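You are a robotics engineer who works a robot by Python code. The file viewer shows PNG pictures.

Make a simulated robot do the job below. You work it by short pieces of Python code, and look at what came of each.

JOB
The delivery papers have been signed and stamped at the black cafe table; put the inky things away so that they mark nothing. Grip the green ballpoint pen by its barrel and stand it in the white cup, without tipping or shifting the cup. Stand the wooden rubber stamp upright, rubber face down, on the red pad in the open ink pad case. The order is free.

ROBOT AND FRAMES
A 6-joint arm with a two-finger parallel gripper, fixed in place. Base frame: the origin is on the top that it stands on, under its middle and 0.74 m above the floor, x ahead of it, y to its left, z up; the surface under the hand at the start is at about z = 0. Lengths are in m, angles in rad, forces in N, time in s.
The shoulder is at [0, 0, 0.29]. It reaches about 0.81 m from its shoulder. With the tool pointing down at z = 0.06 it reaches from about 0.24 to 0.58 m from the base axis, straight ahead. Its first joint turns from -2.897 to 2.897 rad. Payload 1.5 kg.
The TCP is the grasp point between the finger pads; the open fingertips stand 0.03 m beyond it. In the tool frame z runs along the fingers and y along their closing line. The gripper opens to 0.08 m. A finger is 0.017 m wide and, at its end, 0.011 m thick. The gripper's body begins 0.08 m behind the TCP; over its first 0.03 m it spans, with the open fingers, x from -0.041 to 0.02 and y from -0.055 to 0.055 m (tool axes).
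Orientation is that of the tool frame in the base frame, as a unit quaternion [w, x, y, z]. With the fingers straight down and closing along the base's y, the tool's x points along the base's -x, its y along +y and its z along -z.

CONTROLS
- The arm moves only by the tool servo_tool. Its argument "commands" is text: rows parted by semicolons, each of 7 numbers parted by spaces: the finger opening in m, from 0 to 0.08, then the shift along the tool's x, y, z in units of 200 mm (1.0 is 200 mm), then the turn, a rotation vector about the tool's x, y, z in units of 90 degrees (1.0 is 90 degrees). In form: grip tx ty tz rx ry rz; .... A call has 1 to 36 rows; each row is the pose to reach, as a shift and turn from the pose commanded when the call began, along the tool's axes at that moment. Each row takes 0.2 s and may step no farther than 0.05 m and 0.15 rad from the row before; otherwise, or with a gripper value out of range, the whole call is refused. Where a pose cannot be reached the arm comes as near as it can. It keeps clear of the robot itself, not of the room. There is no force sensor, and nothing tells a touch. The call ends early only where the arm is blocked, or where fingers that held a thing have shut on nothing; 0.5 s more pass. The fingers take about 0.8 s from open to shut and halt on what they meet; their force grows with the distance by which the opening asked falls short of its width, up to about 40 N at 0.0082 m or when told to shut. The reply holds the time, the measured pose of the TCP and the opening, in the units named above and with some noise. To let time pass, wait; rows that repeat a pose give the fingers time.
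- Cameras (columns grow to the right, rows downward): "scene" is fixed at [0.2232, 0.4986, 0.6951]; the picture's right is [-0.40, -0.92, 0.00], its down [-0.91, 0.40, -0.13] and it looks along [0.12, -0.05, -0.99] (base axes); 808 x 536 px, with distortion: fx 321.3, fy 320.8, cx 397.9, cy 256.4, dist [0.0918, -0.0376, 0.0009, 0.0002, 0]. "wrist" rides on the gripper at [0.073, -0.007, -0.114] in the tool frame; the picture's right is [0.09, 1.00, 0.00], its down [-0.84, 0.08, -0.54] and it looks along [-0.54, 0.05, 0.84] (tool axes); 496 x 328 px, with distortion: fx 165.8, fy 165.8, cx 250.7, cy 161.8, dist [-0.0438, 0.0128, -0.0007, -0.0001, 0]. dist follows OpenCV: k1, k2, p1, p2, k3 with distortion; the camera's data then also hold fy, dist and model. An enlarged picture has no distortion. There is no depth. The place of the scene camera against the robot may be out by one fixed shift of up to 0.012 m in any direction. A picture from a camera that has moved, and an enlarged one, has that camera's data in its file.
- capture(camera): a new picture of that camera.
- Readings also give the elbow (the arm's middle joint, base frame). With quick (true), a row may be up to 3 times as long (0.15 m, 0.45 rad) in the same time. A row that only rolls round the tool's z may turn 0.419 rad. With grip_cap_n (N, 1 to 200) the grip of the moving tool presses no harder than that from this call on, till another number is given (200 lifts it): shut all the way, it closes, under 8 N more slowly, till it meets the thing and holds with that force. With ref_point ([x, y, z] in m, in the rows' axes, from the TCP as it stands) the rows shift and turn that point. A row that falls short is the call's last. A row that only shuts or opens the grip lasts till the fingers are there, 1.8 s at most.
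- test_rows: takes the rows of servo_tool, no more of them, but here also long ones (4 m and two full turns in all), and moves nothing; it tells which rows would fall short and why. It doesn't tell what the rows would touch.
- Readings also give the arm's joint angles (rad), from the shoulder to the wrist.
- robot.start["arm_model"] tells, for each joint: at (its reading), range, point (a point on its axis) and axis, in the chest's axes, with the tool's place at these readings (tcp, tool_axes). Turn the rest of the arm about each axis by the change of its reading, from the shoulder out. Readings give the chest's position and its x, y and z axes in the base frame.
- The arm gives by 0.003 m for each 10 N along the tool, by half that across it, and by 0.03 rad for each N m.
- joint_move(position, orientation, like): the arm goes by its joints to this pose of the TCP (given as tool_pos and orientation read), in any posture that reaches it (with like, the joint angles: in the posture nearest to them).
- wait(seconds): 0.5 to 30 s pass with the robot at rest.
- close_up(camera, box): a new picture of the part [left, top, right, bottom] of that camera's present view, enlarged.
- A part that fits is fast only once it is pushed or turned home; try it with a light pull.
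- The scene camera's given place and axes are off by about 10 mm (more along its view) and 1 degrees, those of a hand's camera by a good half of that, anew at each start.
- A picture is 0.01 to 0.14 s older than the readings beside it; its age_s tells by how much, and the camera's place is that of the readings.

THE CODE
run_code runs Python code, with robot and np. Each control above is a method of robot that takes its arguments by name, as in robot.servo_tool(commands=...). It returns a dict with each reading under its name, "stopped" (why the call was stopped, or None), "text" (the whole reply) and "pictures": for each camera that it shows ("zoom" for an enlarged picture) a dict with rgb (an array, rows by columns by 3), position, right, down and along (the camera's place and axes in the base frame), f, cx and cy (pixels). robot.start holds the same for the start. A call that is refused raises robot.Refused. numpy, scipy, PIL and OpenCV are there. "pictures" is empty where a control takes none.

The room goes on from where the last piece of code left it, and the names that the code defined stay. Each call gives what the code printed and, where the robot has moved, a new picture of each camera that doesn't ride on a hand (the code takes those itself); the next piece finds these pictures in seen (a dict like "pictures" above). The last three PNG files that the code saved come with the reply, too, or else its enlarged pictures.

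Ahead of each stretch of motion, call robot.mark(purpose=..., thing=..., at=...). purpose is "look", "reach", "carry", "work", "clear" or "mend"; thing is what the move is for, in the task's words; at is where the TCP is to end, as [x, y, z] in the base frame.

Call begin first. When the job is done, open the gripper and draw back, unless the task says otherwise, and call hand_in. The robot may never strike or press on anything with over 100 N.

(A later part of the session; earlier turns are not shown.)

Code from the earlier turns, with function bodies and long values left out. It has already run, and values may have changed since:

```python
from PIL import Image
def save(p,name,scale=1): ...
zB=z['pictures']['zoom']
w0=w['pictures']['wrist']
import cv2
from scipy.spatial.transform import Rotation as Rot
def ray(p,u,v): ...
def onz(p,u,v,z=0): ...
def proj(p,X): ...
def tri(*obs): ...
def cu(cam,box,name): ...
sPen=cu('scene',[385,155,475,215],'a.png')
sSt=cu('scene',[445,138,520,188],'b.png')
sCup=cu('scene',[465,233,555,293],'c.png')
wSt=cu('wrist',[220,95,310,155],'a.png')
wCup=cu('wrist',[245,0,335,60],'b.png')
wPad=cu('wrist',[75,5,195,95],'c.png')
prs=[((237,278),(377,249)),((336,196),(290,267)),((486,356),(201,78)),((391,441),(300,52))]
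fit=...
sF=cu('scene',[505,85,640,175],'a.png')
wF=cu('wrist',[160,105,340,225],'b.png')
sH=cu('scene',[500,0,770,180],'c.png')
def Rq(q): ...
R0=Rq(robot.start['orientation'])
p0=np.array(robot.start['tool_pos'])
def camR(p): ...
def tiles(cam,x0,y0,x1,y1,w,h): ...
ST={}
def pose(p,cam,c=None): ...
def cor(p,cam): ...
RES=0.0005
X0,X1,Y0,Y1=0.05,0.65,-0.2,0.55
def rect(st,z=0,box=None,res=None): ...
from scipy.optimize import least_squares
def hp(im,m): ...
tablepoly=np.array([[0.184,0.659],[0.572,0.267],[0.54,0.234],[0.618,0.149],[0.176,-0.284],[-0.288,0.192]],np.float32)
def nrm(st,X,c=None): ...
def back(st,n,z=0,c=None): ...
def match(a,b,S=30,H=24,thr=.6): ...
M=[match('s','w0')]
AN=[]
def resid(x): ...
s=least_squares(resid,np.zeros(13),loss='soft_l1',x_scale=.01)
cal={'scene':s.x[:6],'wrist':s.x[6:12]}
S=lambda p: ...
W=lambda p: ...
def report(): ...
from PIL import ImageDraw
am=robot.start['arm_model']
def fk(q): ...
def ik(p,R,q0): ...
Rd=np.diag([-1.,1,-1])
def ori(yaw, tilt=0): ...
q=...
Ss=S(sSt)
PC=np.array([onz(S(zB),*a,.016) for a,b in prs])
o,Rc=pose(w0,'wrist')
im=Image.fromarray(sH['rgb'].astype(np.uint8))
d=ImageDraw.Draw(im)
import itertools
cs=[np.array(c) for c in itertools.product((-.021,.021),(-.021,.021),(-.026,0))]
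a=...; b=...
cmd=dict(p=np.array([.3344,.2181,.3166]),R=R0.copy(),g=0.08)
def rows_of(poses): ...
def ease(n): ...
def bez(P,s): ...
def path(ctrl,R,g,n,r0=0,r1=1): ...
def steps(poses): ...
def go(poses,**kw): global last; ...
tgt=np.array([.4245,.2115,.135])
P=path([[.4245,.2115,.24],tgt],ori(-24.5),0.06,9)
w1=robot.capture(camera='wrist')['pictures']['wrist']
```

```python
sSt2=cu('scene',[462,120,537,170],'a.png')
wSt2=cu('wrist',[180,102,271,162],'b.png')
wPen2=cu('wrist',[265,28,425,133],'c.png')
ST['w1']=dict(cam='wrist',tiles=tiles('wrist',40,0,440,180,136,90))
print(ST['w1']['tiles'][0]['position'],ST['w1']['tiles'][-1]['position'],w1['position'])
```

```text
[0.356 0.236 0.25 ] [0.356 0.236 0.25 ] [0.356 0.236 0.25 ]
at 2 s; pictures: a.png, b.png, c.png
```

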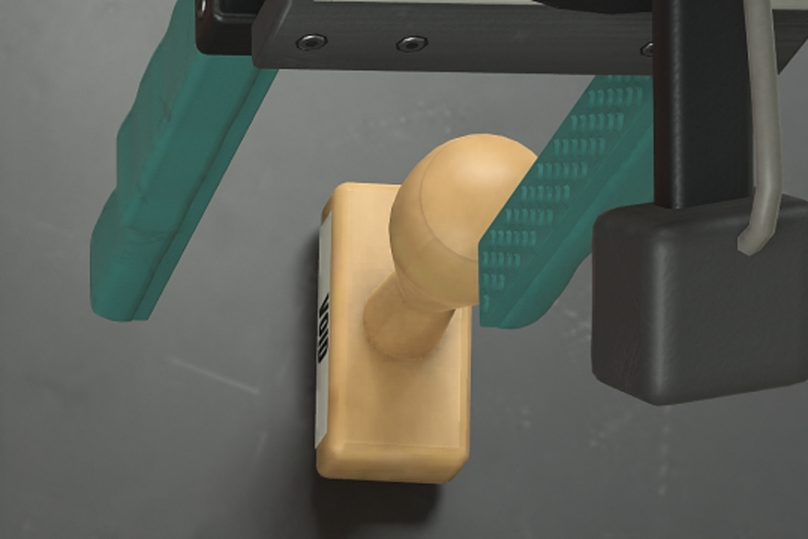

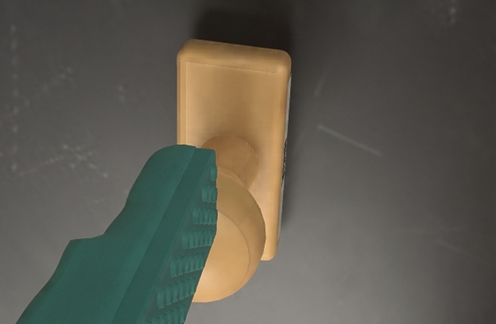

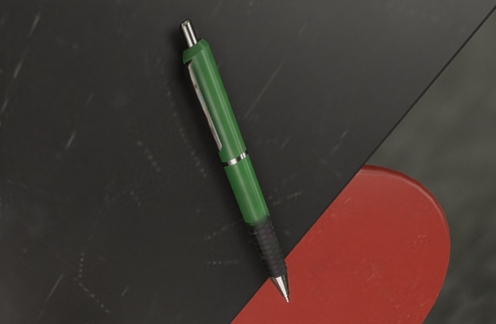

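```python
p1=np.array(last['tool_pos']);R1=Rq(last['orientation'])
M=[m for m in (match('s','w0',S=10),match('s','w1',S=14),match('w0','w1',S=14)) if m]
for uv,x,sy in [((479,241),-.0078,-1),((480,326),.0078,-1),((147,320),.0078,1)]:
    X=p1+R1@np.array([x,sy*.03,.03]);print(proj(S(sSt2),X),uv);AN.append((sSt2,'scene',uv,X,.0012))
def solve():
    global cal,s
    s=least_squares(resid,s.x,loss='soft_l1',x_scale=.01)
    print(s.x,np.sqrt(np.diag(np.linalg.inv(s.jac.T@s.jac))),np.median(abs(s.fun)),s.fun[-13-2*len(AN):])
    cal={'scene':s.x[:6],'wrist':s.x[6:12]}
solve();report()
print('new knob',tri((S(sSt2),474,221),(W(wSt2),205,238)),onz(S(sSt2),474,221,.062))
print('block',tri((S(sSt2),345,443),(W(wSt2),277,72)),tri((S(sSt2),459,447),(W(wSt2),187,61)))
for z in (.018,.02,.022):
    C=np.array([onz(S(sSt2),*uv,z) for uv in [(334,183),(331,455),(470,458)]]);print(z,(C[0]+C[2])/2,np.linalg.norm(C[0]-C[1]),np.linalg.norm(C[2]-C[1]),np.degrees(np.arctan2(*(C[0]-C[1])[[1,0]])),onz(S(sSt2),402,321,z),onz(W(wSt2),229,160,z))
print('pen',tri((S(sPen),521,483),(W(wPen2),185,22)),tri((S(sPen),371,309),(W(wPen2),235,160)),tri((S(sPen),165,71),(W(wPen2),288,302)))
```

```text
s w0 435 matches
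s w1 160 matches
w0 w1 174 matches
[468.4632 238.5303] (479, 241)
[470.1354 319.2668] (480, 326)
[143.42   313.9605] (147, 320)
[-0.0006 -0.0101 -0.0238 -0.009  -0.0007  0.0017  0.0004  0.0036  0.0009
  0.0012 -0.0082  0.0066  0.0001] [0.0009 0.0011 0.001  0.0007 0.0008 0.0028 0.0004 0.0005 0.0008 0.0007
 0.0014 0.0024 0.0007] 0.13762156395036307 [-0.4708 -0.0188 -0.3651  0.3619 -1.3769 -0.6016 -0.8955 -0.4771  0.4625
 -0.1799 -0.1203 -0.4076 -1.2988 -0.4345 -1.0872 -1.1412  0.1052 -0.5771
 -0.0736 -1.2642 -1.9816 -0.7459 -0.059   0.141   0.0912  0.9123  0.1721
  0.1489 -1.0272  0.8309  0.0869]
pen button (array([0.3669, 0.3248, 0.0061]), [0.00033430709565242245, 0.00033430709565242256])
pen ring (array([0.4234, 0.3409, 0.0078]), [0.0006687317028377606, 0.0006687317028376544])
pen tip [0.5021 0.3628 0.006 ]
knob (array([0.4247, 0.2122, 0.0622]), [9.466132894595669e-05, 9.466132894592458e-05])
pad (array([0.3133, 0.0332, 0.0118]), [0.00034295939743830584, 0.0003429593974383192])
pad (array([ 0.3293, -0.0266,  0.0114]), [8.620496740793707e-06, 8.620496740745355e-06])
pad (array([ 0.2347, -0.0457,  0.0209]), [6.974357952071187e-05, 6.974357952068175e-05])
pad (array([0.2182, 0.0118, 0.0207]), [0.0008178236651868946, 0.000817823665186903])
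block (array([0.4042, 0.2374, 0.0126]), [0.0013361543433441604, 0.0013361543433442209])
block (array([0.3902, 0.2127, 0.0184]), [0.001959955674985436, 0.001959955674985368])
0.09 (array([0.194 , 0.2636]), np.float64(0.044456758315678815)) (array([0.1909, 0.2739]), np.float64(0.045408257499281166))
0.095 (array([0.1942, 0.2654]), np.float64(0.04410391688081471)) (array([0.192, 0.273]), np.float64(0.04474392421479434))
0.1 (array([0.1945, 0.2673]), np.float64(0.043751075445949424)) (array([0.1931, 0.2721]), np.float64(0.044079590930305244))
0.105 (array([0.1948, 0.2691]), np.float64(0.04339823401108579)) (array([0.1942, 0.2712]), np.float64(0.04341525764581968))
0.11 (array([0.1951, 0.271 ]), np.float64(0.04304539257622403)) (array([0.1953, 0.2703]), np.float64(0.04275092436133198))
(array([0.1946, 0.2694]), np.float64(0.03502440875579466))
new knob (array([0.4282, 0.1683, 0.0853]), [0.000871367590447275, 0.000871367590447359]) [0.4363 0.1556 0.062 ]
block (array([0.4134, 0.1853, 0.0316]), [2.8611452482213567e-05, 2.8611452482114363e-05]) (array([0.402 , 0.167 , 0.0372]), [0.000270167846831815, 0.00027016784683183223])
0.018 [0.4366 0.1564 0.018 ] 0.0601362305917568 0.02910907147882795 -26.47005778506396 [0.4363 0.1564 0.018 ] [0.4351 0.1594 0.018 ]
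0.02 [0.436  0.1573 0.02  ] 0.059964897933138306 0.02902613753771944 -26.470057785063965 [0.4357 0.1574 0.02  ] [0.4345 0.1601 0.02  ]
0.022 [0.4354 0.1583 0.022 ] 0.059793565274519754 0.028943203596610876 -26.470057785063993 [0.4351 0.1584 0.022 ] [0.4338 0.1607 0.022 ]
pen (array([0.367 , 0.3248, 0.0055]), [0.00033662811361269505, 0.00033662811361253084]) (array([0.4241, 0.3405, 0.0058]), [0.0007438888743663894, 0.0007438888743662625]) (array([0.5025, 0.3627, 0.0062]), [0.00042680965368152276, 0.0004268096536816348])
at 2 s; pictures: none, as the robot has not moved
```

```python
def circ(c,r,n=40,R=np.eye(3)):
    a=np.linspace(0,2*np.pi,n);return np.array(c)+(R@np.c_[r*np.cos(a),r*np.sin(a),0*a].T).T
def overlay(p,lines,sc=1,col='cyan'):
    im=Image.fromarray(np.asarray(p['rgb']).astype(np.uint8));im=im.resize((int(im.width*sc),int(im.height*sc)),Image.LANCZOS);d=ImageDraw.Draw(im)
    for L in lines: d.line([tuple((proj(p,X)+.5)*sc-.5) for X in L],fill=col)
    return im
def boxl(c,yaw,l,w,z0,z1):
    R=Rot.from_euler('z',yaw,degrees=True).as_matrix();q=[(1,1),(1,-1),(-1,-1),(-1,1),(1,1)]
    f=lambda a,b,z:np.array([c[0],c[1],0])+R@[a*l/2,b*w/2,z]
    return [[f(a,b,z) for a,b in q] for z in(z0,z1)]+[[f(a,b,z0),f(a,b,z1)] for a,b in q]
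def sph(p,c,r):
    d=np.array(c)-p['position'];d/=np.linalg.norm(d);a=np.cross(d,[1,0,0]);a/=np.linalg.norm(a);return circ(c,r,R=np.c_[a,np.cross(d,a),d])
def stampl(p,c,yaw,z=0): return boxl(c,yaw,.061,.029,z+.002,z+.02)+[sph(p,[c[0],c[1],z+.0622],.0158)]
def sheet(ims,name,cols=2):
    w=max(i.width for i in ims);h=max(i.height for i in ims);o=Image.new('RGB',(w*cols,h*((len(ims)+cols-1)//cols)))
    for k,i in enumerate(ims): o.paste(i,(w*(k%cols),h*(k//cols)))
    o.save(name)
c0=[.4247,.2122];c1=[.4358,.1575]
sheet([overlay(S(sSt),stampl(S(sSt),c0,-25)),overlay(W(wSt),stampl(W(wSt),c0,-25),1.63),overlay(S(sSt2),stampl(S(sSt2),c1,-25.5)),overlay(W(wSt2),stampl(W(wSt2),c1,-25.5),1.63)],'a.png')
```

```text
at 2 s; pictures: a.png
```

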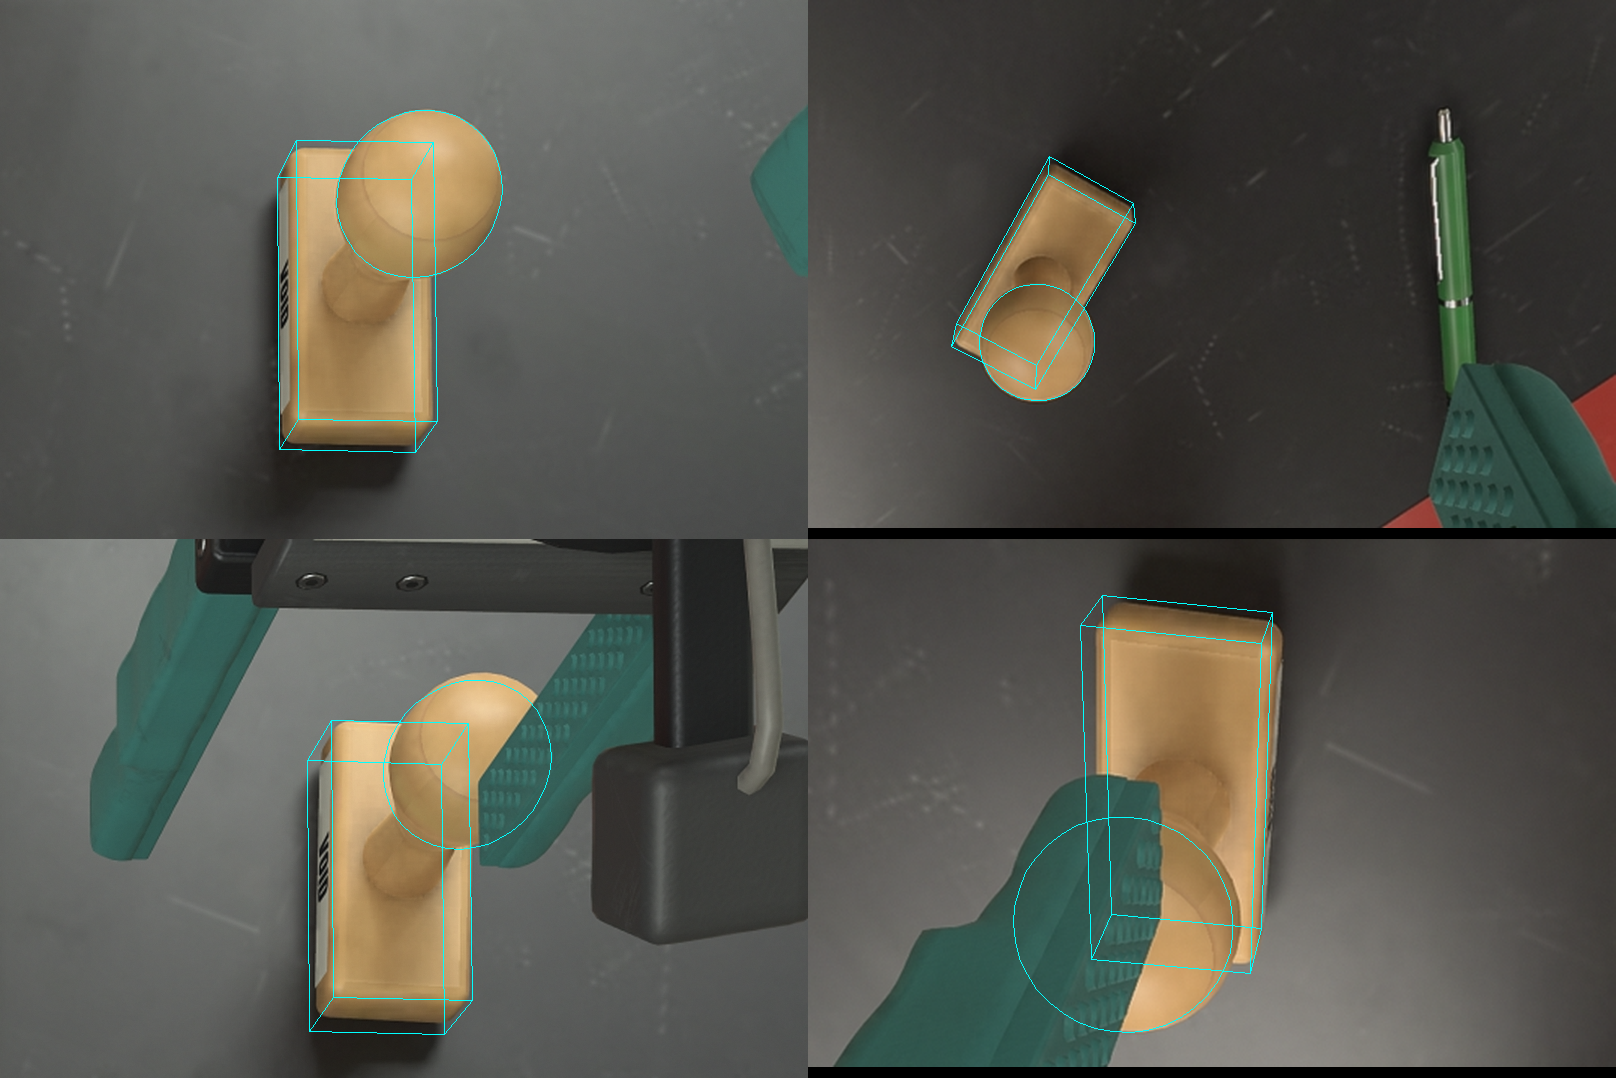

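```python
tgt=np.array([.4352,.1590,.071])
P=path([[.4352,.159,.140],[.4352,.159,.135],tgt],ori(-25.5),0.06,7)
for p,_,_ in P: print(p)
robot.mark(purpose='reach',thing='wooden rubber stamp',at=tgt.tolist())
go(P)
wSt3=cu('wrist',[180,105,330,205],'a.png')
sSt3=cu('scene',[455,120,545,180],'b.png')
sheet([overlay(S(sSt3),stampl(S(sSt3),[.4355,.1585],-25.5)),overlay(W(wSt3),stampl(W(wSt3),[.4355,.1585],-25.5),1.63)],'c.png')
```

```text
[0.4257 0.2057 0.1355]
[0.4288 0.1906 0.1364]
[0.4329 0.1704 0.1331]
[0.4349 0.1603 0.1135]
[0.4352 0.1591 0.0924]
[0.4352 0.159  0.077 ]
[0.4352 0.159  0.071 ]
max step (np.float64(0.02212263890897856), 0.0037145491368975716) 7
clock: 3.9
tool_pos: [0.4339, 0.1606, 0.0689]
orientation: [0.001, 0.219, 0.976, -0.001]
gripper_width: 0.0601
joint angles: [-0.354, 0.836, 0.0, 1.508, -0.246, 0.929, 0.553]
elbow: [0.2285, 0.0854, 0.4673]
joints allow a turn about the tool's z of: [2.443, -3.491]
chest position: [-0.0001, -0.0, 0.2904]
chest axes: [[1.0, 0.0, 0.0], [0.0, 1.0, 0.0], [0.0, 0.0, 1.0]]
stopped None err [-0.0013  0.0016 -0.0021] [-0.0024 -0.0015  0.0036]
at 4 s; pictures: scene, a.png, b.png, c.png
```

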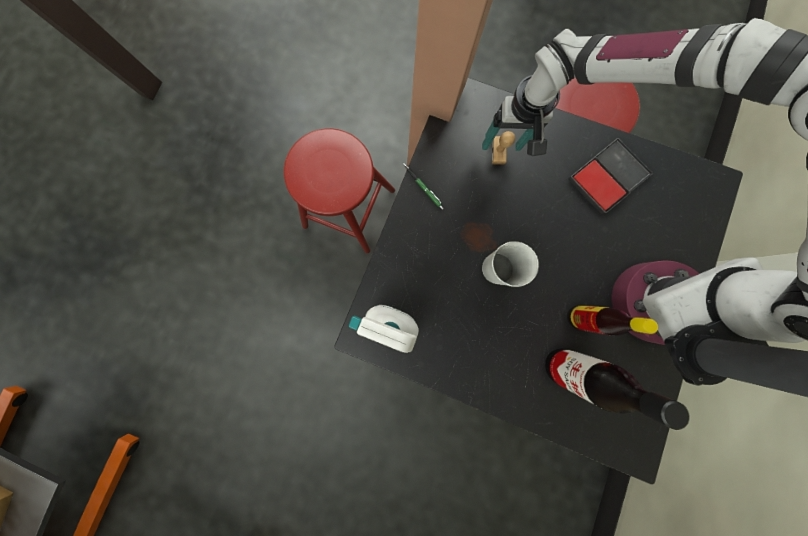

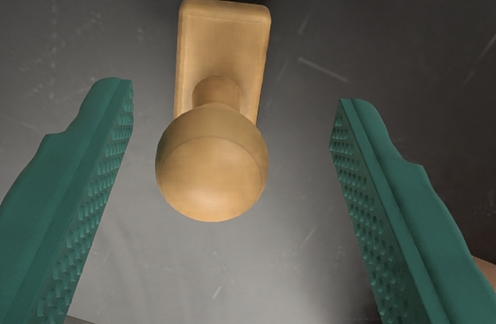

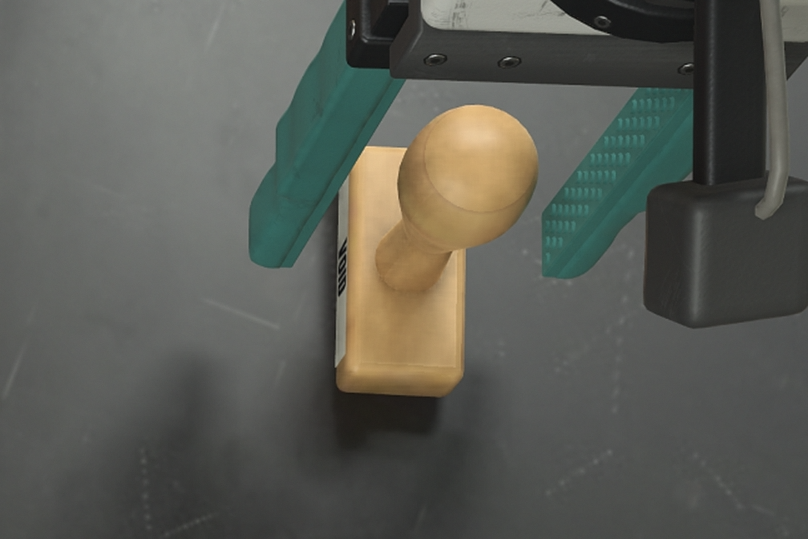

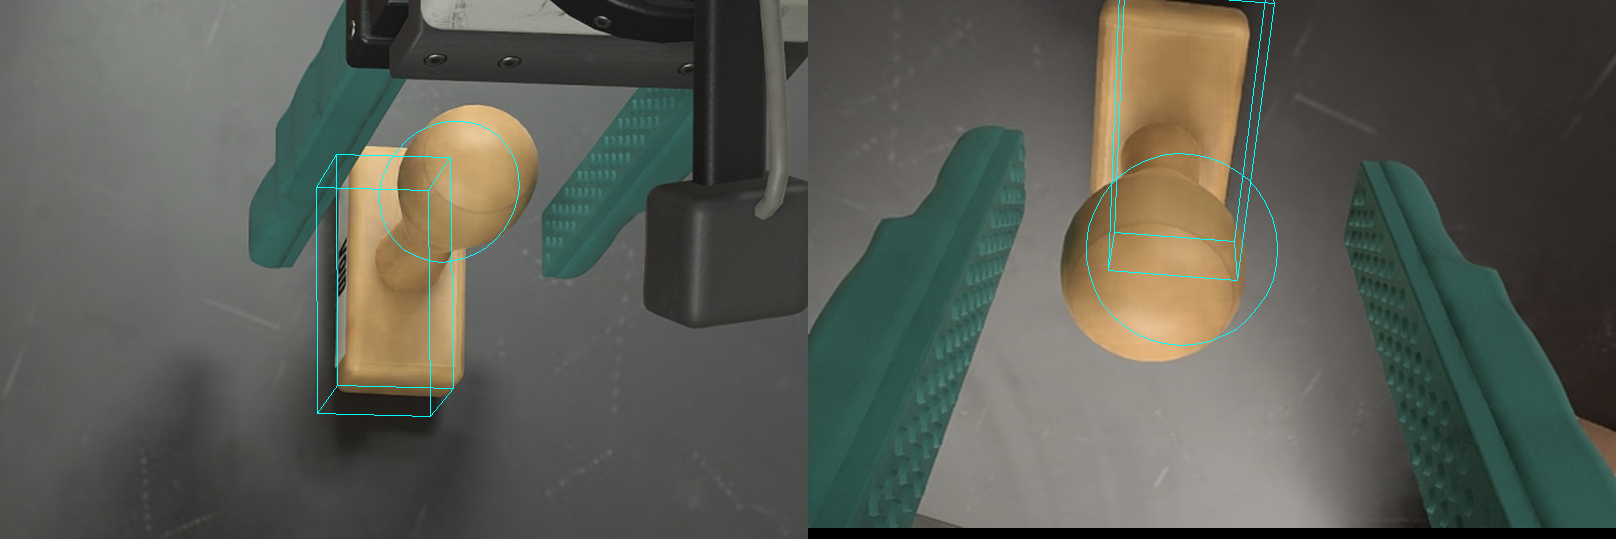

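```python
r=robot.wait(seconds=0.5);print(r['text'])
wSt4=cu('wrist',[180,105,330,205],'a.png')
sSt4=cu('scene',[455,120,545,180],'b.png')
def wood(p):
    a=np.asarray(p['rgb']).astype(float);m=(a[...,0]-a[...,2]>40)&(a[...,0]>a[...,1]);v,u=np.nonzero(m);return len(u),u.mean(),v.mean()
print(wood(sSt3),wood(sSt4));print(wood(wSt3),wood(wSt4))
p2=np.array(r['tool_pos']);R2=Rq(r['orientation'])
ST['w2']=dict(cam='wrist',tiles=tiles('wrist',20,0,480,180,181,120))
for m in (match('s','w2',S=14),match('w0','w2',S=14),match('w1','w2',S=14)):
    if m: M.append(m)
for uv,x,sy in [((542,211),-.0078,-1),((543,276),.0078,-1),((291,267),.0078,1)]:
    X=p2+R2@np.array([x,sy*.03,.03]);print(proj(S(sSt4),X),uv);AN.append((sSt4,'scene',uv,X,.0012))
solve();report()
print('knob now',tri((S(sSt4),468,177),(W(wSt4),212,162)))
for z in(.06,.063,.066):
    a=onz(S(sSt4),468,177,z);b=onz(W(wSt4),212,162,z);print(a,b,R2.T@(a-p2),R2.T@(b-p2))
```

```text
clock: 4.4
tool_pos: [0.4339, 0.1606, 0.0693]
orientation: [0.0, 0.221, 0.975, 0.0]
gripper_width: 0.0601
joint angles: [-0.354, 0.834, 0.0, 1.511, -0.246, 0.927, 0.553]
elbow: [0.2249, 0.0841, 0.4682]
chest position: [-0.0001, -0.0, 0.2904]
chest axes: [[1.0, 0.0, 0.0], [0.0, 1.0, 0.0], [0.0, 0.0, 1.0]]
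(38398, np.float64(425.36986301369865), np.float64(245.10841710505755)) (38405, np.float64(425.372894154407), np.float64(245.08394740268193))
(20267, np.float64(220.07820595056003), np.float64(113.41116100064144)) (20428, np.float64(219.31495985901702), np.float64(114.273154493832))
s w2 88 matches
w0 w2 104 matches
w1 w2 137 matches
[535.825  217.9267] (542, 211)
[536.6988 278.4961] (543, 276)
[291.6289 271.8359] (291, 267)
[-0.0007 -0.0068 -0.0234 -0.0068 -0.     -0.0033  0.0013  0.0027  0.0001
 -0.0004 -0.007   0.0018  0.0002] [0.0004 0.0006 0.0008 0.0007 0.0006 0.001  0.0003 0.0004 0.0006 0.0006
 0.0005 0.0009 0.0007] 0.1867779837285699 [-1.12    0.4986 -1.0742  0.813  -2.3819  0.2191 -1.9486  0.2703  0.9373
 -1.0247  0.3065 -1.2423 -0.7279 -1.0532 -0.5699 -1.7787  0.6522 -1.4724
 -0.6833  1.1157 -0.7584  0.1864  0.6952  0.4076 -0.0876 -0.8505 -1.9522
 -0.564  -0.0008 -0.272   0.3224  0.6846  0.014  -0.0451 -0.8731  0.2273
  0.2473]
pen button (array([0.3658, 0.3255, 0.0063]), [0.0003485550995561801, 0.0003485550995562023])
pen ring (array([0.4222, 0.3418, 0.0081]), [0.0007016100549849579, 0.0007016100549850321])
pen tip [0.5009 0.3641 0.006 ]
knob (array([0.4241, 0.2132, 0.0624]), [6.793514905171123e-05, 6.793514905165877e-05])
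pad (array([0.3137, 0.0336, 0.0121]), [0.00031453101479999435, 0.00031453101480006184])
pad (array([ 0.33  , -0.0262,  0.0118]), [3.8383432074524585e-05, 3.838343207445538e-05])
pad (array([ 0.2354, -0.0455,  0.0217]), [3.003354284158577e-05, 3.0033542841537524e-05])
pad (array([0.2186, 0.0119, 0.0212]), [0.0007751880972977618, 0.0007751880972978752])
block (array([0.4035, 0.2382, 0.0129]), [0.0013183254356360452, 0.0013183254356360819])
block (array([0.3896, 0.2135, 0.0186]), [0.0019487043763569104, 0.0019487043763569574])
0.09 (array([0.1931, 0.2636]), np.float64(0.04444786975364966)) (array([0.19  , 0.2738]), np.float64(0.04538625632035301))
0.095 (array([0.1934, 0.2655]), np.float64(0.044094663769974514)) (array([0.1911, 0.273 ]), np.float64(0.044722577689583855))
0.1 (array([0.1937, 0.2674]), np.float64(0.043741457786299336)) (array([0.1922, 0.2721]), np.float64(0.044058899058817005))
0.105 (array([0.1939, 0.2692]), np.float64(0.043388251802624456)) (array([0.1933, 0.2712]), np.float64(0.04339522042804874))
0.11 (array([0.1942, 0.2711]), np.float64(0.04303504581894923)) (array([0.1944, 0.2703]), np.float64(0.04273154179727688))
(array([0.1939, 0.2693]), np.float64(0.03499743470347926))
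knob now (array([0.4364, 0.1542, 0.0626]), [0.0004106679730158637, 0.00041066797301585027])
[0.4375 0.1525 0.06  ] [0.4374 0.1538 0.06  ] [-0.0068 -0.0058  0.0093] [-0.0061 -0.0047  0.0093]
[0.4366 0.154  0.063 ] [0.4358 0.1545 0.063 ] [-0.0052 -0.0048  0.0063] [-0.0043 -0.0047  0.0063]
[0.4356 0.1556 0.066 ] [0.4342 0.1553 0.066 ] [-0.0037 -0.0038  0.0033] [-0.0025 -0.0047  0.0033]
at 4 s; pictures: scene, a.png, b.png
```

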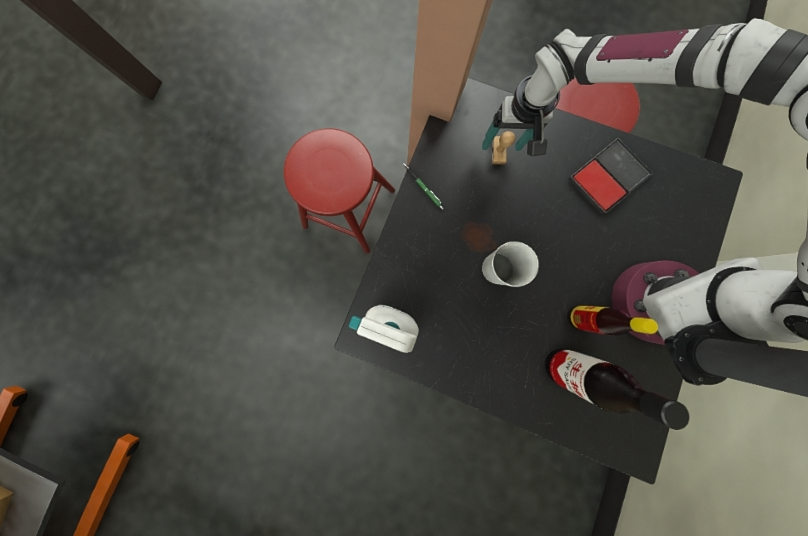

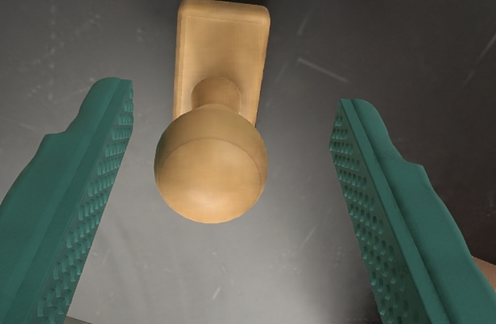

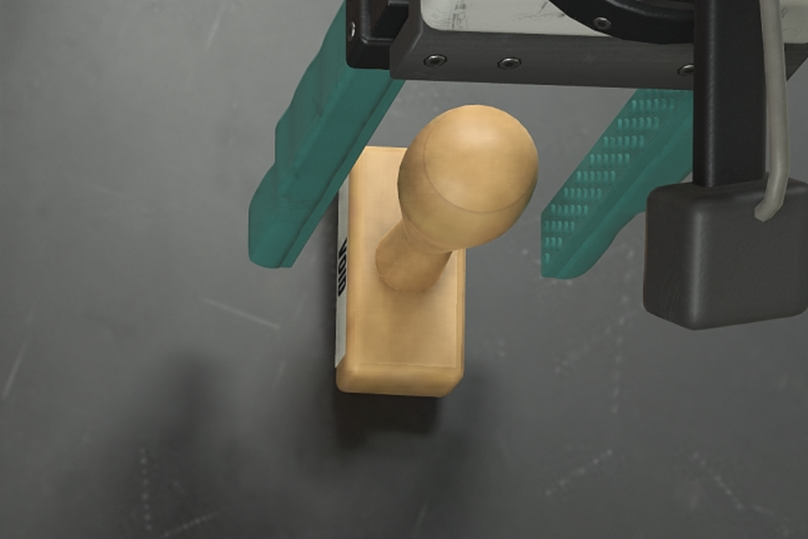

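```python
# hand stations: reported tool pose + small error
HS={'w0':(p0,R0),'w1':(p1,R1),'w2':(p2,R2)}
EK={k:np.zeros(6) for k in HS}
def tag(k,*ps):
    for p in ps: p['st']=k
for k in HS: tag(k,*ST[k]['tiles'])
tag('w0',w0,wSt,wCup,wPad,wF);tag('w1',w1,wSt2,wPen2);tag('w2',wSt4)
def pose(p,cam,c=None):
    c=c or cal;x=c[cam];R=camR(p);o=np.array(p['position'])+R@x[:3];R=R@Rot.from_rotvec(x[3:]).as_matrix()
    k=p.get('st')
    if cam=='wrist' and k in c:
        E=Rot.from_rotvec(c[k][3:]).as_matrix();o=HS[k][0]+c[k][:3]+E@(o-HS[k][0]);R=E@R
    return o,R
def tool(k,c=None):
    c=c or cal;return HS[k][0]+c[k][:3],Rot.from_rotvec(c[k][3:]).as_matrix()@HS[k][1]
wL=cu('wrist',[200,120,245,150],'a.png');wR=cu('wrist',[262,126,307,156],'b.png');tag('w2',wL,wR)
sheet([overlay(wL,[],2),overlay(wR,[],2)],'c.png')
```

```text
at 4 s; pictures: a.png, b.png, c.png
```

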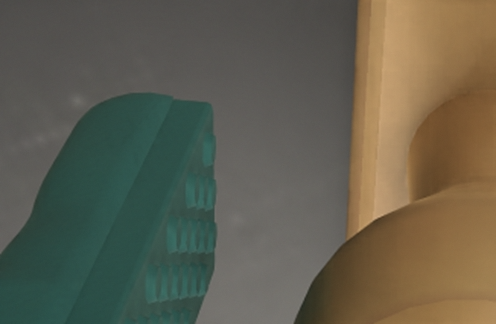

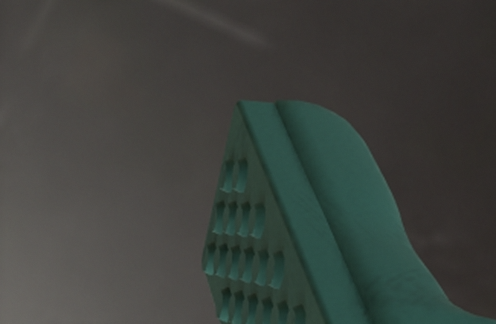

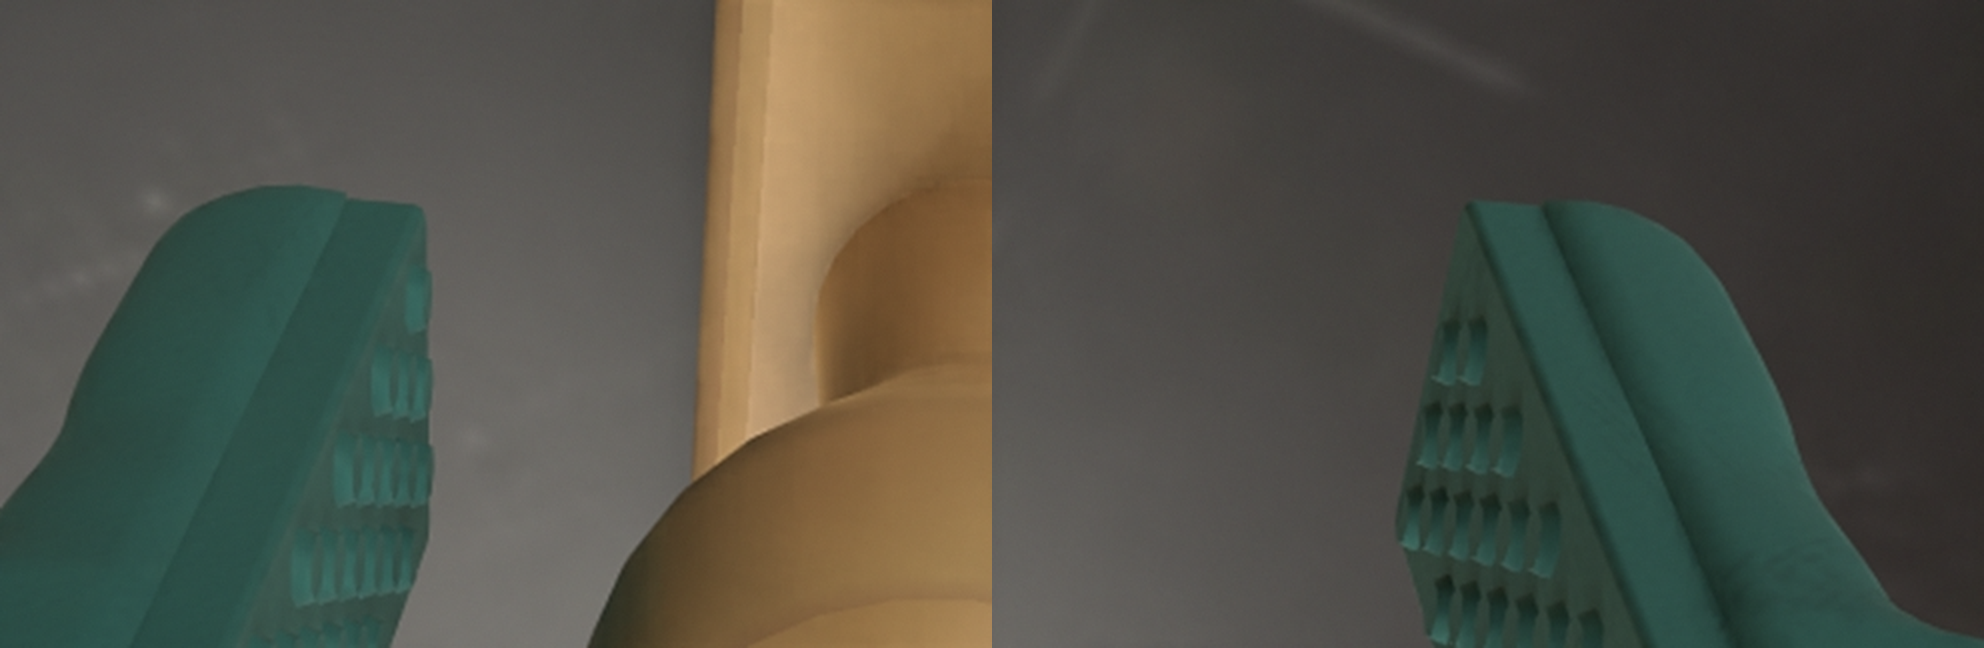

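```python
# anchors: pic,cam,station,uv,sx,sy,half opening,sigma
AN=[(wF,'wrist','w0',uv,sx,sy,.0399,.0005) for uv,sx,sy in [((137,65),1,-1),((139,104),-1,-1),((367,85),1,1),((356,123),-1,1)]]
AN+=[(wL,'wrist','w2',(212,102),1,-1,.03005,.0002),(wL,'wrist','w2',(213.5,271),-1,-1,.03005,.0002),(wR,'wrist','w2',(237,100),1,1,.03005,.0002),(wR,'wrist','w2',(203,266),-1,1,.03005,.0002)]
AN+=[(sF,'scene','w0',uv,sx,sy,.0399,.0005) for uv,sx,sy in [((429,257),-1,-1),((463,316),1,-1)]]
AN+=[(sSt2,'scene','w1',uv,sx,sy,.03005,.0005) for uv,sx,sy in [((479,241),-1,-1),((480,326),1,-1),((147,320),1,1)]]
AN+=[(sSt4,'scene','w2',uv,sx,sy,.03005,.0005) for uv,sx,sy in [((541,213),-1,-1),((542,277),1,-1),((290,267),1,1)]]
def unpack(x):
    c={'scene':x[:6],'wrist':x[6:12],'misc':x[12:16]}
    for i,k in enumerate(HS): c[k]=x[16+6*i:22+6*i]
    return c
def resid(x):
    c=unpack(x);z,dx,dy,dz=c['misc'];r=[]
    for a,b,na,nb in M:
        r.append((back(ST[a],na,z,c)-back(ST[b],nb,z,c))[:,:2].ravel()/.0004)
    for p,cam,k,uv,sx,sy,h,sg in AN:
        tp,tR=tool(k,c);X=tp+tR@[sx*(.0078+dx),sy*(h+dy),.03+dz]
        o,R=pose(p,cam,c);C=(X-o)@R
        r.append((C[:2]-C[2]*np.array([uv[0]-p['cx'],uv[1]-p['cy']])/p['f'])/sg)
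    r.append(x/np.array([.008,.008,.015,.012,.012,.012,.004,.004,.005,.008,.008,.008,.001,.001,.0007,.001]+[.0007,.0007,.0007,.003,.003,.003]*len(HS)))
    return np.concatenate(r)
def solve():
    global cal,s
    x0=np.concatenate([cal['scene'],cal['wrist'],cal.get('misc',np.zeros(4))]+[cal.get(k,np.zeros(6)) for k in HS])
    s=least_squares(resid,x0,loss='soft_l1',x_scale=.01);cal=unpack(s.x);sd=unpack(np.sqrt(np.diag(np.linalg.inv(s.jac.T@s.jac))))
    for k in cal: print(k,cal[k],sd[k])
    print(np.median(abs(s.fun)),s.fun[-len(x0)-2*len(AN):-len(x0)].round(1))
solve();report()
kn=tri((S(sSt4),468,177),(W(wSt4),211,164));print('knob now',kn)
tp,tR=tool('w2');print(tR.T@(kn[0]-tp))
for z in(.06,.063,.066):
    a=onz(S(sSt4),468,177,z);b=onz(W(wSt4),211,164,z);print(a,b,tR.T@(a-tp),tR.T@(b-tp))
```

```text
scene [ 0.0017 -0.0067 -0.0222 -0.0086 -0.0001 -0.0089] [0.0014 0.0013 0.0024 0.0006 0.0008 0.0041]
wrist [-0.0002  0.0022  0.0007  0.001  -0.0032 -0.0032] [0.0004 0.0006 0.0011 0.0019 0.0027 0.0034]
misc [-0.0003  0.0005  0.0006 -0.0001] [0.0008 0.0002 0.0002 0.0008]
w0 [ 0.0002 -0.0001 -0.0001 -0.0005  0.0008 -0.0008] [0.0005 0.0005 0.0006 0.0018 0.0018 0.0019]
w1 [-0.0002 -0.0001  0.0001  0.0008 -0.0003  0.0014] [0.0004 0.0004 0.0004 0.0017 0.0018 0.0019]
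w2 [ 0.      0.0002  0.0001  0.0002 -0.0009 -0.0012] [0.0005 0.0005 0.0005 0.0018 0.0019 0.0019]
0.09882471359610318 [-2.3  1.1 -2.3  3.9 -2.2  1.7 -1.8  3.7  0.4 -1.3  0.4 -1.2  0.6 -1.1
 -0.3 -2.3  1.9 -4.3  1.2 -2.9 -1.  -4.6 -0.7 -4.4 -0.8 -4.2 -0.7 -0.3
 -1.2  0.  -0.7  0.1]
pen button (array([0.3644, 0.3244, 0.0057]), [0.0003554437936230196, 0.0003554437936229961])
pen ring (array([0.4206, 0.341 , 0.0074]), [0.0007038997769553719, 0.0007038997769554405])
pen tip [0.4987 0.3638 0.006 ]
knob (array([0.4233, 0.2126, 0.0617]), [6.228439867369467e-05, 6.228439867366472e-05])
pad (array([0.314 , 0.0325, 0.0115]), [0.00031520160563836317, 0.00031520160563850824])
pad (array([ 0.3306, -0.0272,  0.011 ]), [3.7310229202838065e-05, 3.7310229202749764e-05])
pad (array([ 0.2363, -0.0469,  0.0211]), [1.2651797073957379e-05, 1.2651797073952136e-05])
pad (array([0.2191, 0.0104, 0.0208]), [0.000763711787861149, 0.0007637117878611516])
block (array([0.4025, 0.2375, 0.0122]), [0.001312760491888291, 0.0013127604918883229])
block (array([0.3888, 0.2127, 0.018 ]), [0.0019410814034778073, 0.0019410814034778456])
0.09 (array([0.1924, 0.2618]), np.float64(0.044365828668878414)) (array([0.1893, 0.2718]), np.float64(0.045284281576970155))
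0.095 (array([0.1927, 0.2636]), np.float64(0.04401259859159929)) (array([0.1904, 0.2709]), np.float64(0.04462028775519998))
0.1 (array([0.193 , 0.2655]), np.float64(0.043659368514318765)) (array([0.1915, 0.2701]), np.float64(0.043956293933426316))
0.105 (array([0.1932, 0.2674]), np.float64(0.04330613843704178)) (array([0.1927, 0.2692]), np.float64(0.043292300111653186))
0.11 (array([0.1935, 0.2692]), np.float64(0.042952908359760664)) (array([0.1938, 0.2683]), np.float64(0.042628306289879785))
(array([0.193 , 0.2674]), np.float64(0.034939792661423545))
knob now (array([0.4363, 0.1532, 0.0613]), [0.00013236172487940309, 0.00013236172487929743])
[-0.0054 -0.0059  0.0081]
[0.4368 0.1524 0.06  ] [0.4369 0.153  0.06  ] [-0.0062 -0.0064  0.0094] [-0.006  -0.0058  0.0094]
[0.4358 0.154  0.063 ] [0.4353 0.1537 0.063 ] [-0.0047 -0.0054  0.0064] [-0.0043 -0.0059  0.0064]
[0.4349 0.1555 0.066 ] [0.4336 0.1545 0.066 ] [-0.0032 -0.0044  0.0034] [-0.0025 -0.0059  0.0034]
at 4 s; pictures: none, as the robot has not moved
```

```python
tgt=cmd['p']+np.array([.0022,-.0072,0])
P=[((cmd['p']+tgt)/2,cmd['R'],.055),(tgt,cmd['R'],.05),(tgt,cmd['R'],0.0)]
robot.mark(purpose='reach',thing='wooden rubber stamp',at=[.4361,.1534,.069])
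go(P,grip_cap_n=18)
pg=np.array(last['tool_pos']);Rg=Rq(last['orientation'])
wSt5=cu('wrist',[180,95,330,195],'a.png')
sSt5=cu('scene',[455,120,545,180],'b.png')
sPad=cu('scene',[560,148,660,215],'c.png')
```

```text
max step (np.float64(0.003764306044943758), 0) 3
clock: 6.6
tool_pos: [0.4383, 0.1529, 0.0696]
orientation: [0.0, 0.221, 0.975, 0.001]
gripper_width: 0.0302
joint angles: [-0.335, 0.834, 0.0, 1.511, -0.243, 0.927, 0.536]
elbow: [0.2298, 0.0817, 0.4688]
joints allow a turn about the tool's z of: [2.443, -3.491]
chest position: [-0.0001, -0.0, 0.2904]
chest axes: [[1.0, 0.0, 0.0], [0.0, 1.0, 0.0], [0.0, 0.0, 1.0]]
stopped None err [ 0.0009  0.0011 -0.0014] [ 0.002  -0.0004 -0.0007]
at 7 s; pictures: scene, a.png, b.png, c.png
```

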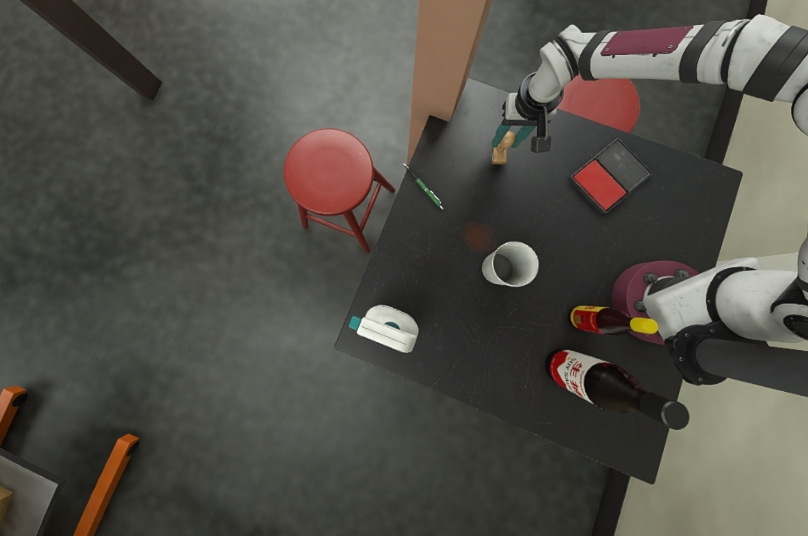

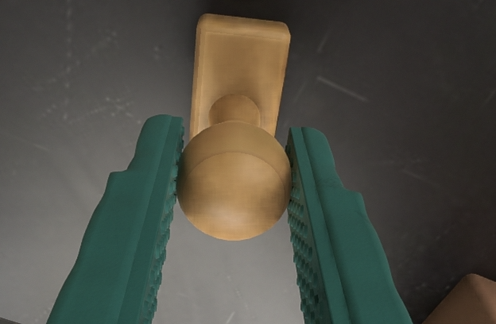

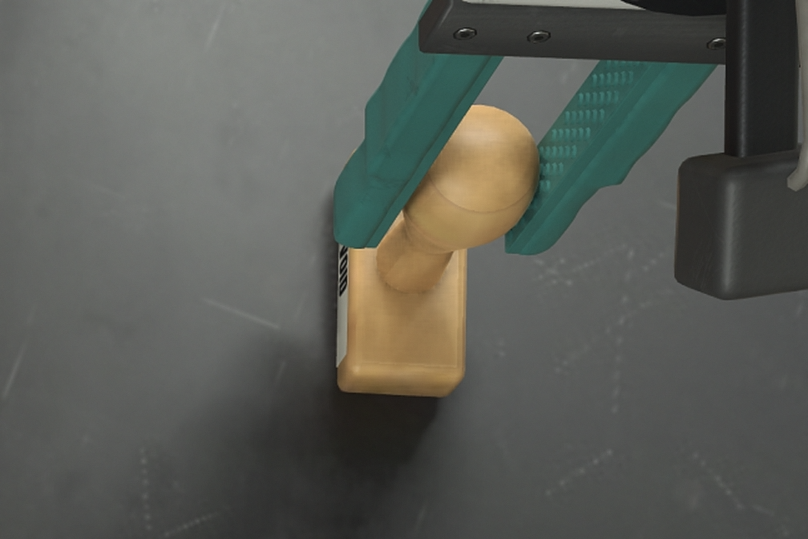

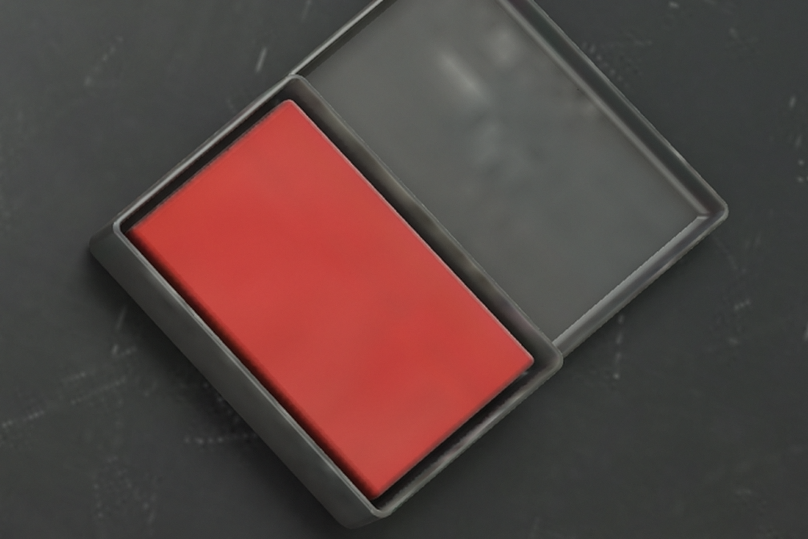

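```python
tgt=np.array([.2765,-.009,.118])
c=cmd['p']
P=path([c+[0,0,.07],c+[0,0,.10],[.2765,-.009,.19],tgt],ori(17),0.0,13,r0=.1,r1=.95)
for p,_,_ in P: print(p)
t=robot.test_rows(commands=rows_of(P))['text'];print(t,steps(P))
assert 'every row' in t
robot.mark(purpose='carry',thing='wooden rubber stamp',at=[.2765,-.009,.086])
go(P)
wSt6=cu('wrist',[180,95,330,195],'a.png')
wPad6=cu('wrist',[140,55,370,207],'b.png')
sPad6=cu('scene',[560,128,690,215],'c.png')
```

```text
[0.4374 0.1518 0.0761]
[0.4372 0.1516 0.0904]
[0.4347 0.1491 0.1117]
[0.4246 0.139  0.1348]
[0.4055 0.1199 0.1511]
[0.3822 0.0966 0.16  ]
[0.3576 0.072  0.1638]
[0.3334 0.0479 0.1631]
[0.3113 0.0258 0.1583]
[0.293  0.0075 0.1491]
[ 0.281  -0.0045  0.1359]
[ 0.2768 -0.0087  0.1231]
[ 0.2765 -0.009   0.118 ]
every row is in reach (np.float64(0.03497162206778742), 0.10049346853767992)
max step (np.float64(0.03497162206778742), 0.10049346853767992) 13
clock: 9.7
tool_pos: [0.2772, -0.0092, 0.1166]
orientation: [0.0, -0.149, 0.989, 0.0]
gripper_width: 0.0302
joint angles: [0.031, 0.279, 0.0, 2.344, -0.154, 0.602, -0.485]
elbow: [0.1087, -0.0027, 0.5713]
joints allow a turn about the tool's z of: [3.491, -2.443]
chest position: [-0.0001, -0.0, 0.2904]
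chest axes: [[1.0, 0.0, 0.0], [0.0, 1.0, 0.0], [0.0, 0.0, 1.0]]
stopped None err [ 0.0007 -0.0002 -0.0014] [ 0.     -0.      0.0024]
at 10 s; pictures: scene, a.png, b.png, c.png
```

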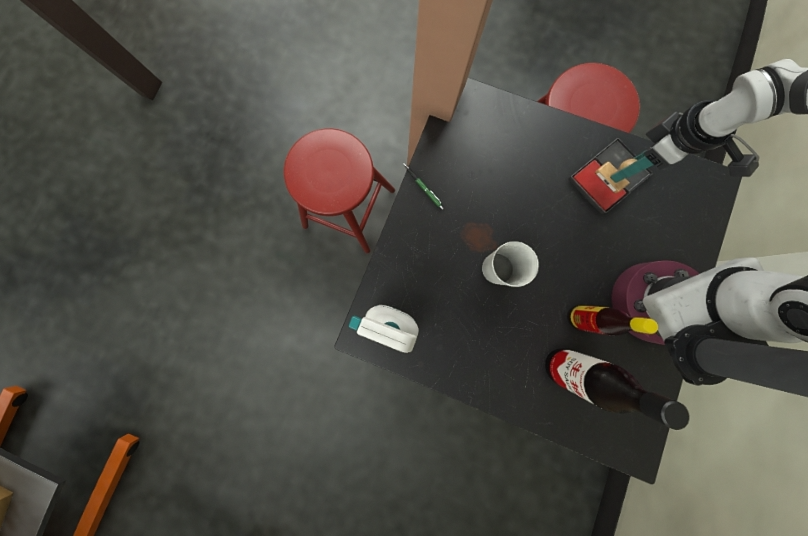

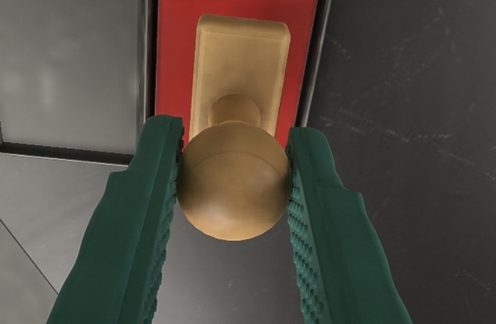

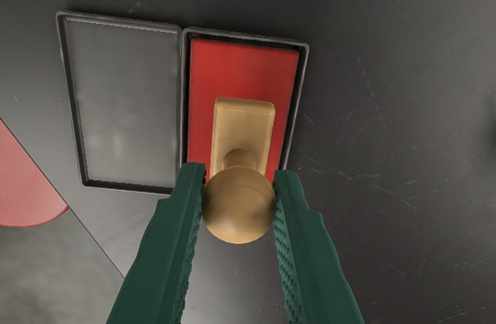

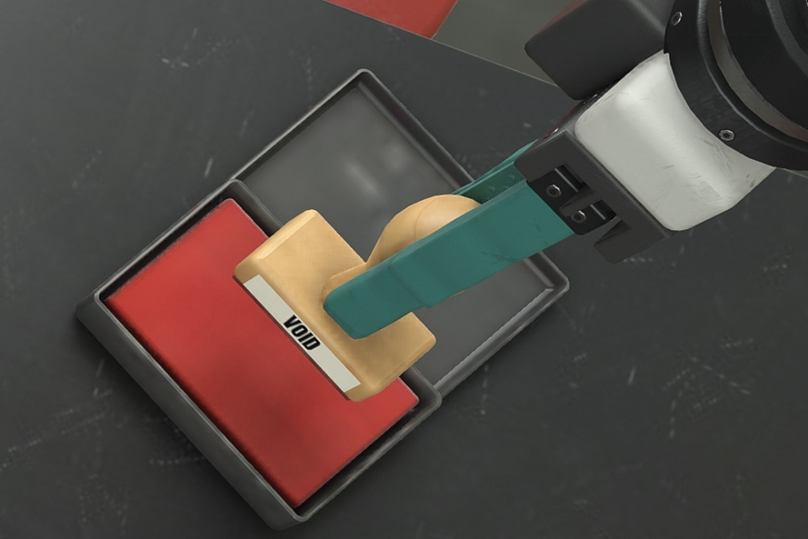

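```python
def station(k,others,box=(20,0,480,180),wh=(181,120)):
    HS[k]=(np.array(last['tool_pos']),Rq(last['orientation']));ST[k]=dict(cam='wrist',tiles=tiles('wrist',*box,*wh));tag(k,*ST[k]['tiles'])
    for o in others:
        m=match(o,k,S=14)
        if m: M.append(m)
    solve()
station('w3',['s','w0'])
wPad7=cu('wrist',[205,55,305,121],'a.png');tag('w3',wPad7,wPad6)
overlay(wPad7,[],2).save('a.png')
sPad7=cu('scene',[590,180,644,216],'b.png')
```

```text
s w3 142 matches
w0 w3 100 matches
scene [ 0.0012 -0.0059 -0.0248 -0.0086 -0.0001 -0.0091] [0.0012 0.0013 0.0025 0.0005 0.0006 0.0032]
wrist [-0.0002  0.0024 -0.0001  0.0006 -0.0029 -0.0032] [0.0004 0.0006 0.0012 0.0016 0.0022 0.0028]
misc [-0.0007  0.0005  0.0007 -0.0005] [0.001  0.0002 0.0002 0.0009]
w0 [-0.0002 -0.0003  0.0004 -0.0007  0.0012 -0.0007] [0.0005 0.0005 0.0007 0.0015 0.0016 0.0016]
w1 [-0.0002 -0.0003 -0.0002  0.0007  0.      0.0015] [0.0004 0.0004 0.0004 0.0016 0.0017 0.0016]
w2 [ 0.0001 -0.0001 -0.0004  0.0002 -0.0006 -0.0011] [0.0004 0.0005 0.0005 0.0016 0.0017 0.0016]
w3 [ 0.0004  0.0014  0.0006  0.0009 -0.001  -0.0001] [0.0007 0.0009 0.0004 0.0016 0.0018 0.0016]
0.10163588027516102 [-2.2  1.1 -2.2  3.8 -2.2  1.6 -1.9  3.6  0.4 -1.4  0.4 -1.3  0.6 -1.1
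 -0.3 -2.5  2.  -4.2  1.2 -2.9 -0.9 -4.6 -0.7 -4.3 -0.8 -4.2 -0.7 -0.2
 -1.1  0.  -0.7  0.1]
at 10 s; pictures: a.png, b.png
```

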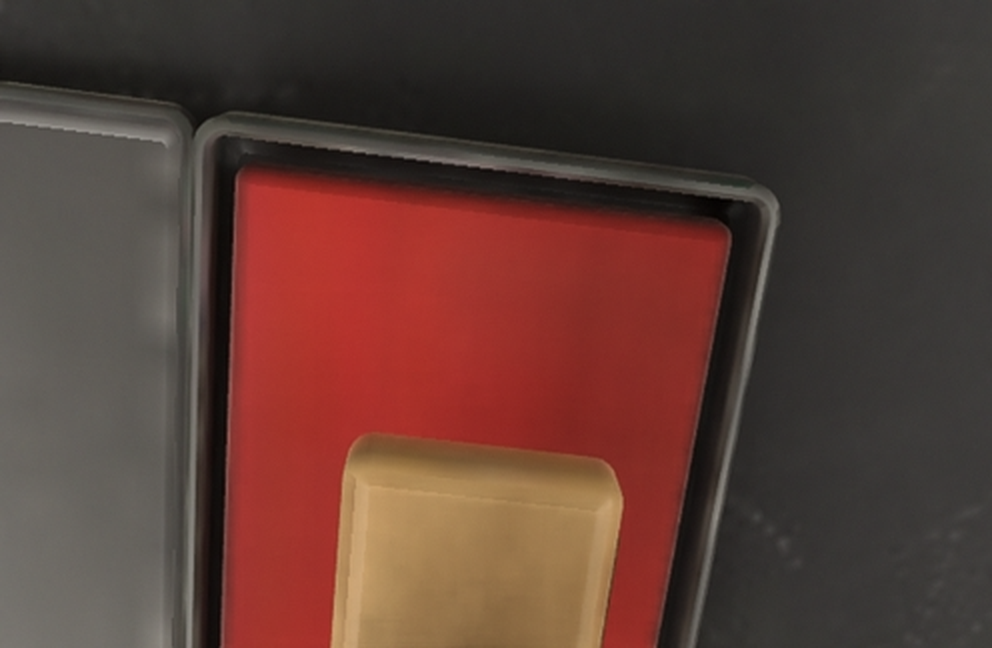

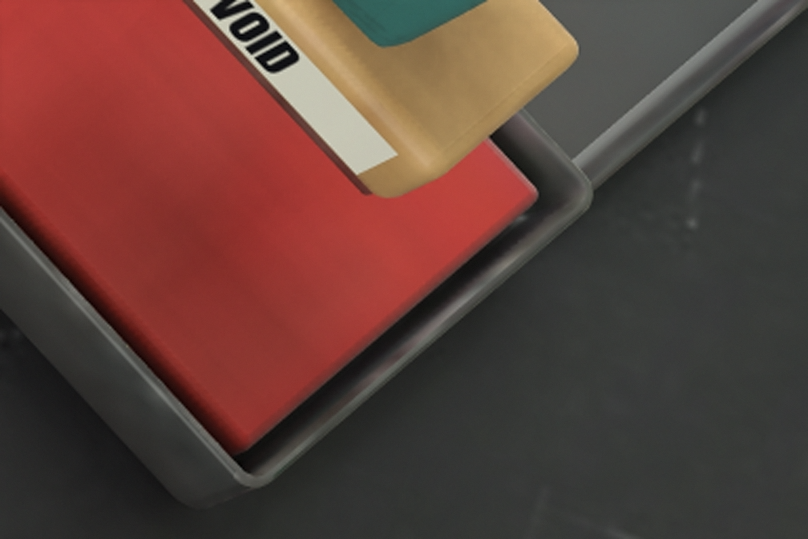

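```python
print(tri((S(sPad7),537,193),(W(wPad7),238/2,176/2)))
print(tri((S(sPad7),250,443),(W(wPad7),729/2,232/2)))
print('case',tri((S(sPad7),589,196),(W(wPad7),205/2,128/2)),tri((S(sPad7),254,484),(W(wPad7),770/2,198/2)))
for z in (.012,.014,.016):
    PC=np.array([onz(S(sPad),*a,z) for a in [(133,229),(290,98),(535,362),(378,493)]]);print(PC.mean(0),np.degrees(np.arctan2(*(PC[0]+PC[1]-PC[2]-PC[3])[[1,0]])))
print(tool('w3')[0])
```

```text
(array([ 0.2359, -0.0541,  0.0127]), [0.0002927940413257394, 0.0002927940413257064])
(array([0.2185, 0.0042, 0.0144]), [4.2138521816949116e-05, 4.213852181693815e-05])
case (array([ 0.2323, -0.0592,  0.015 ]), [0.0002496107118600431, 0.00024961071186014135]) (array([0.213, 0.007, 0.015]), [0.00020014725770970237, 0.0002001472577096481])
[ 0.2743 -0.0122  0.012 ] 16.238117288885224
[ 0.2742 -0.0108  0.014 ] 16.238117288885185
[ 0.274  -0.0094  0.016 ] 16.23811728888522
[ 0.2776 -0.0078  0.1172]
at 10 s; pictures: none, as the robot has not moved
```

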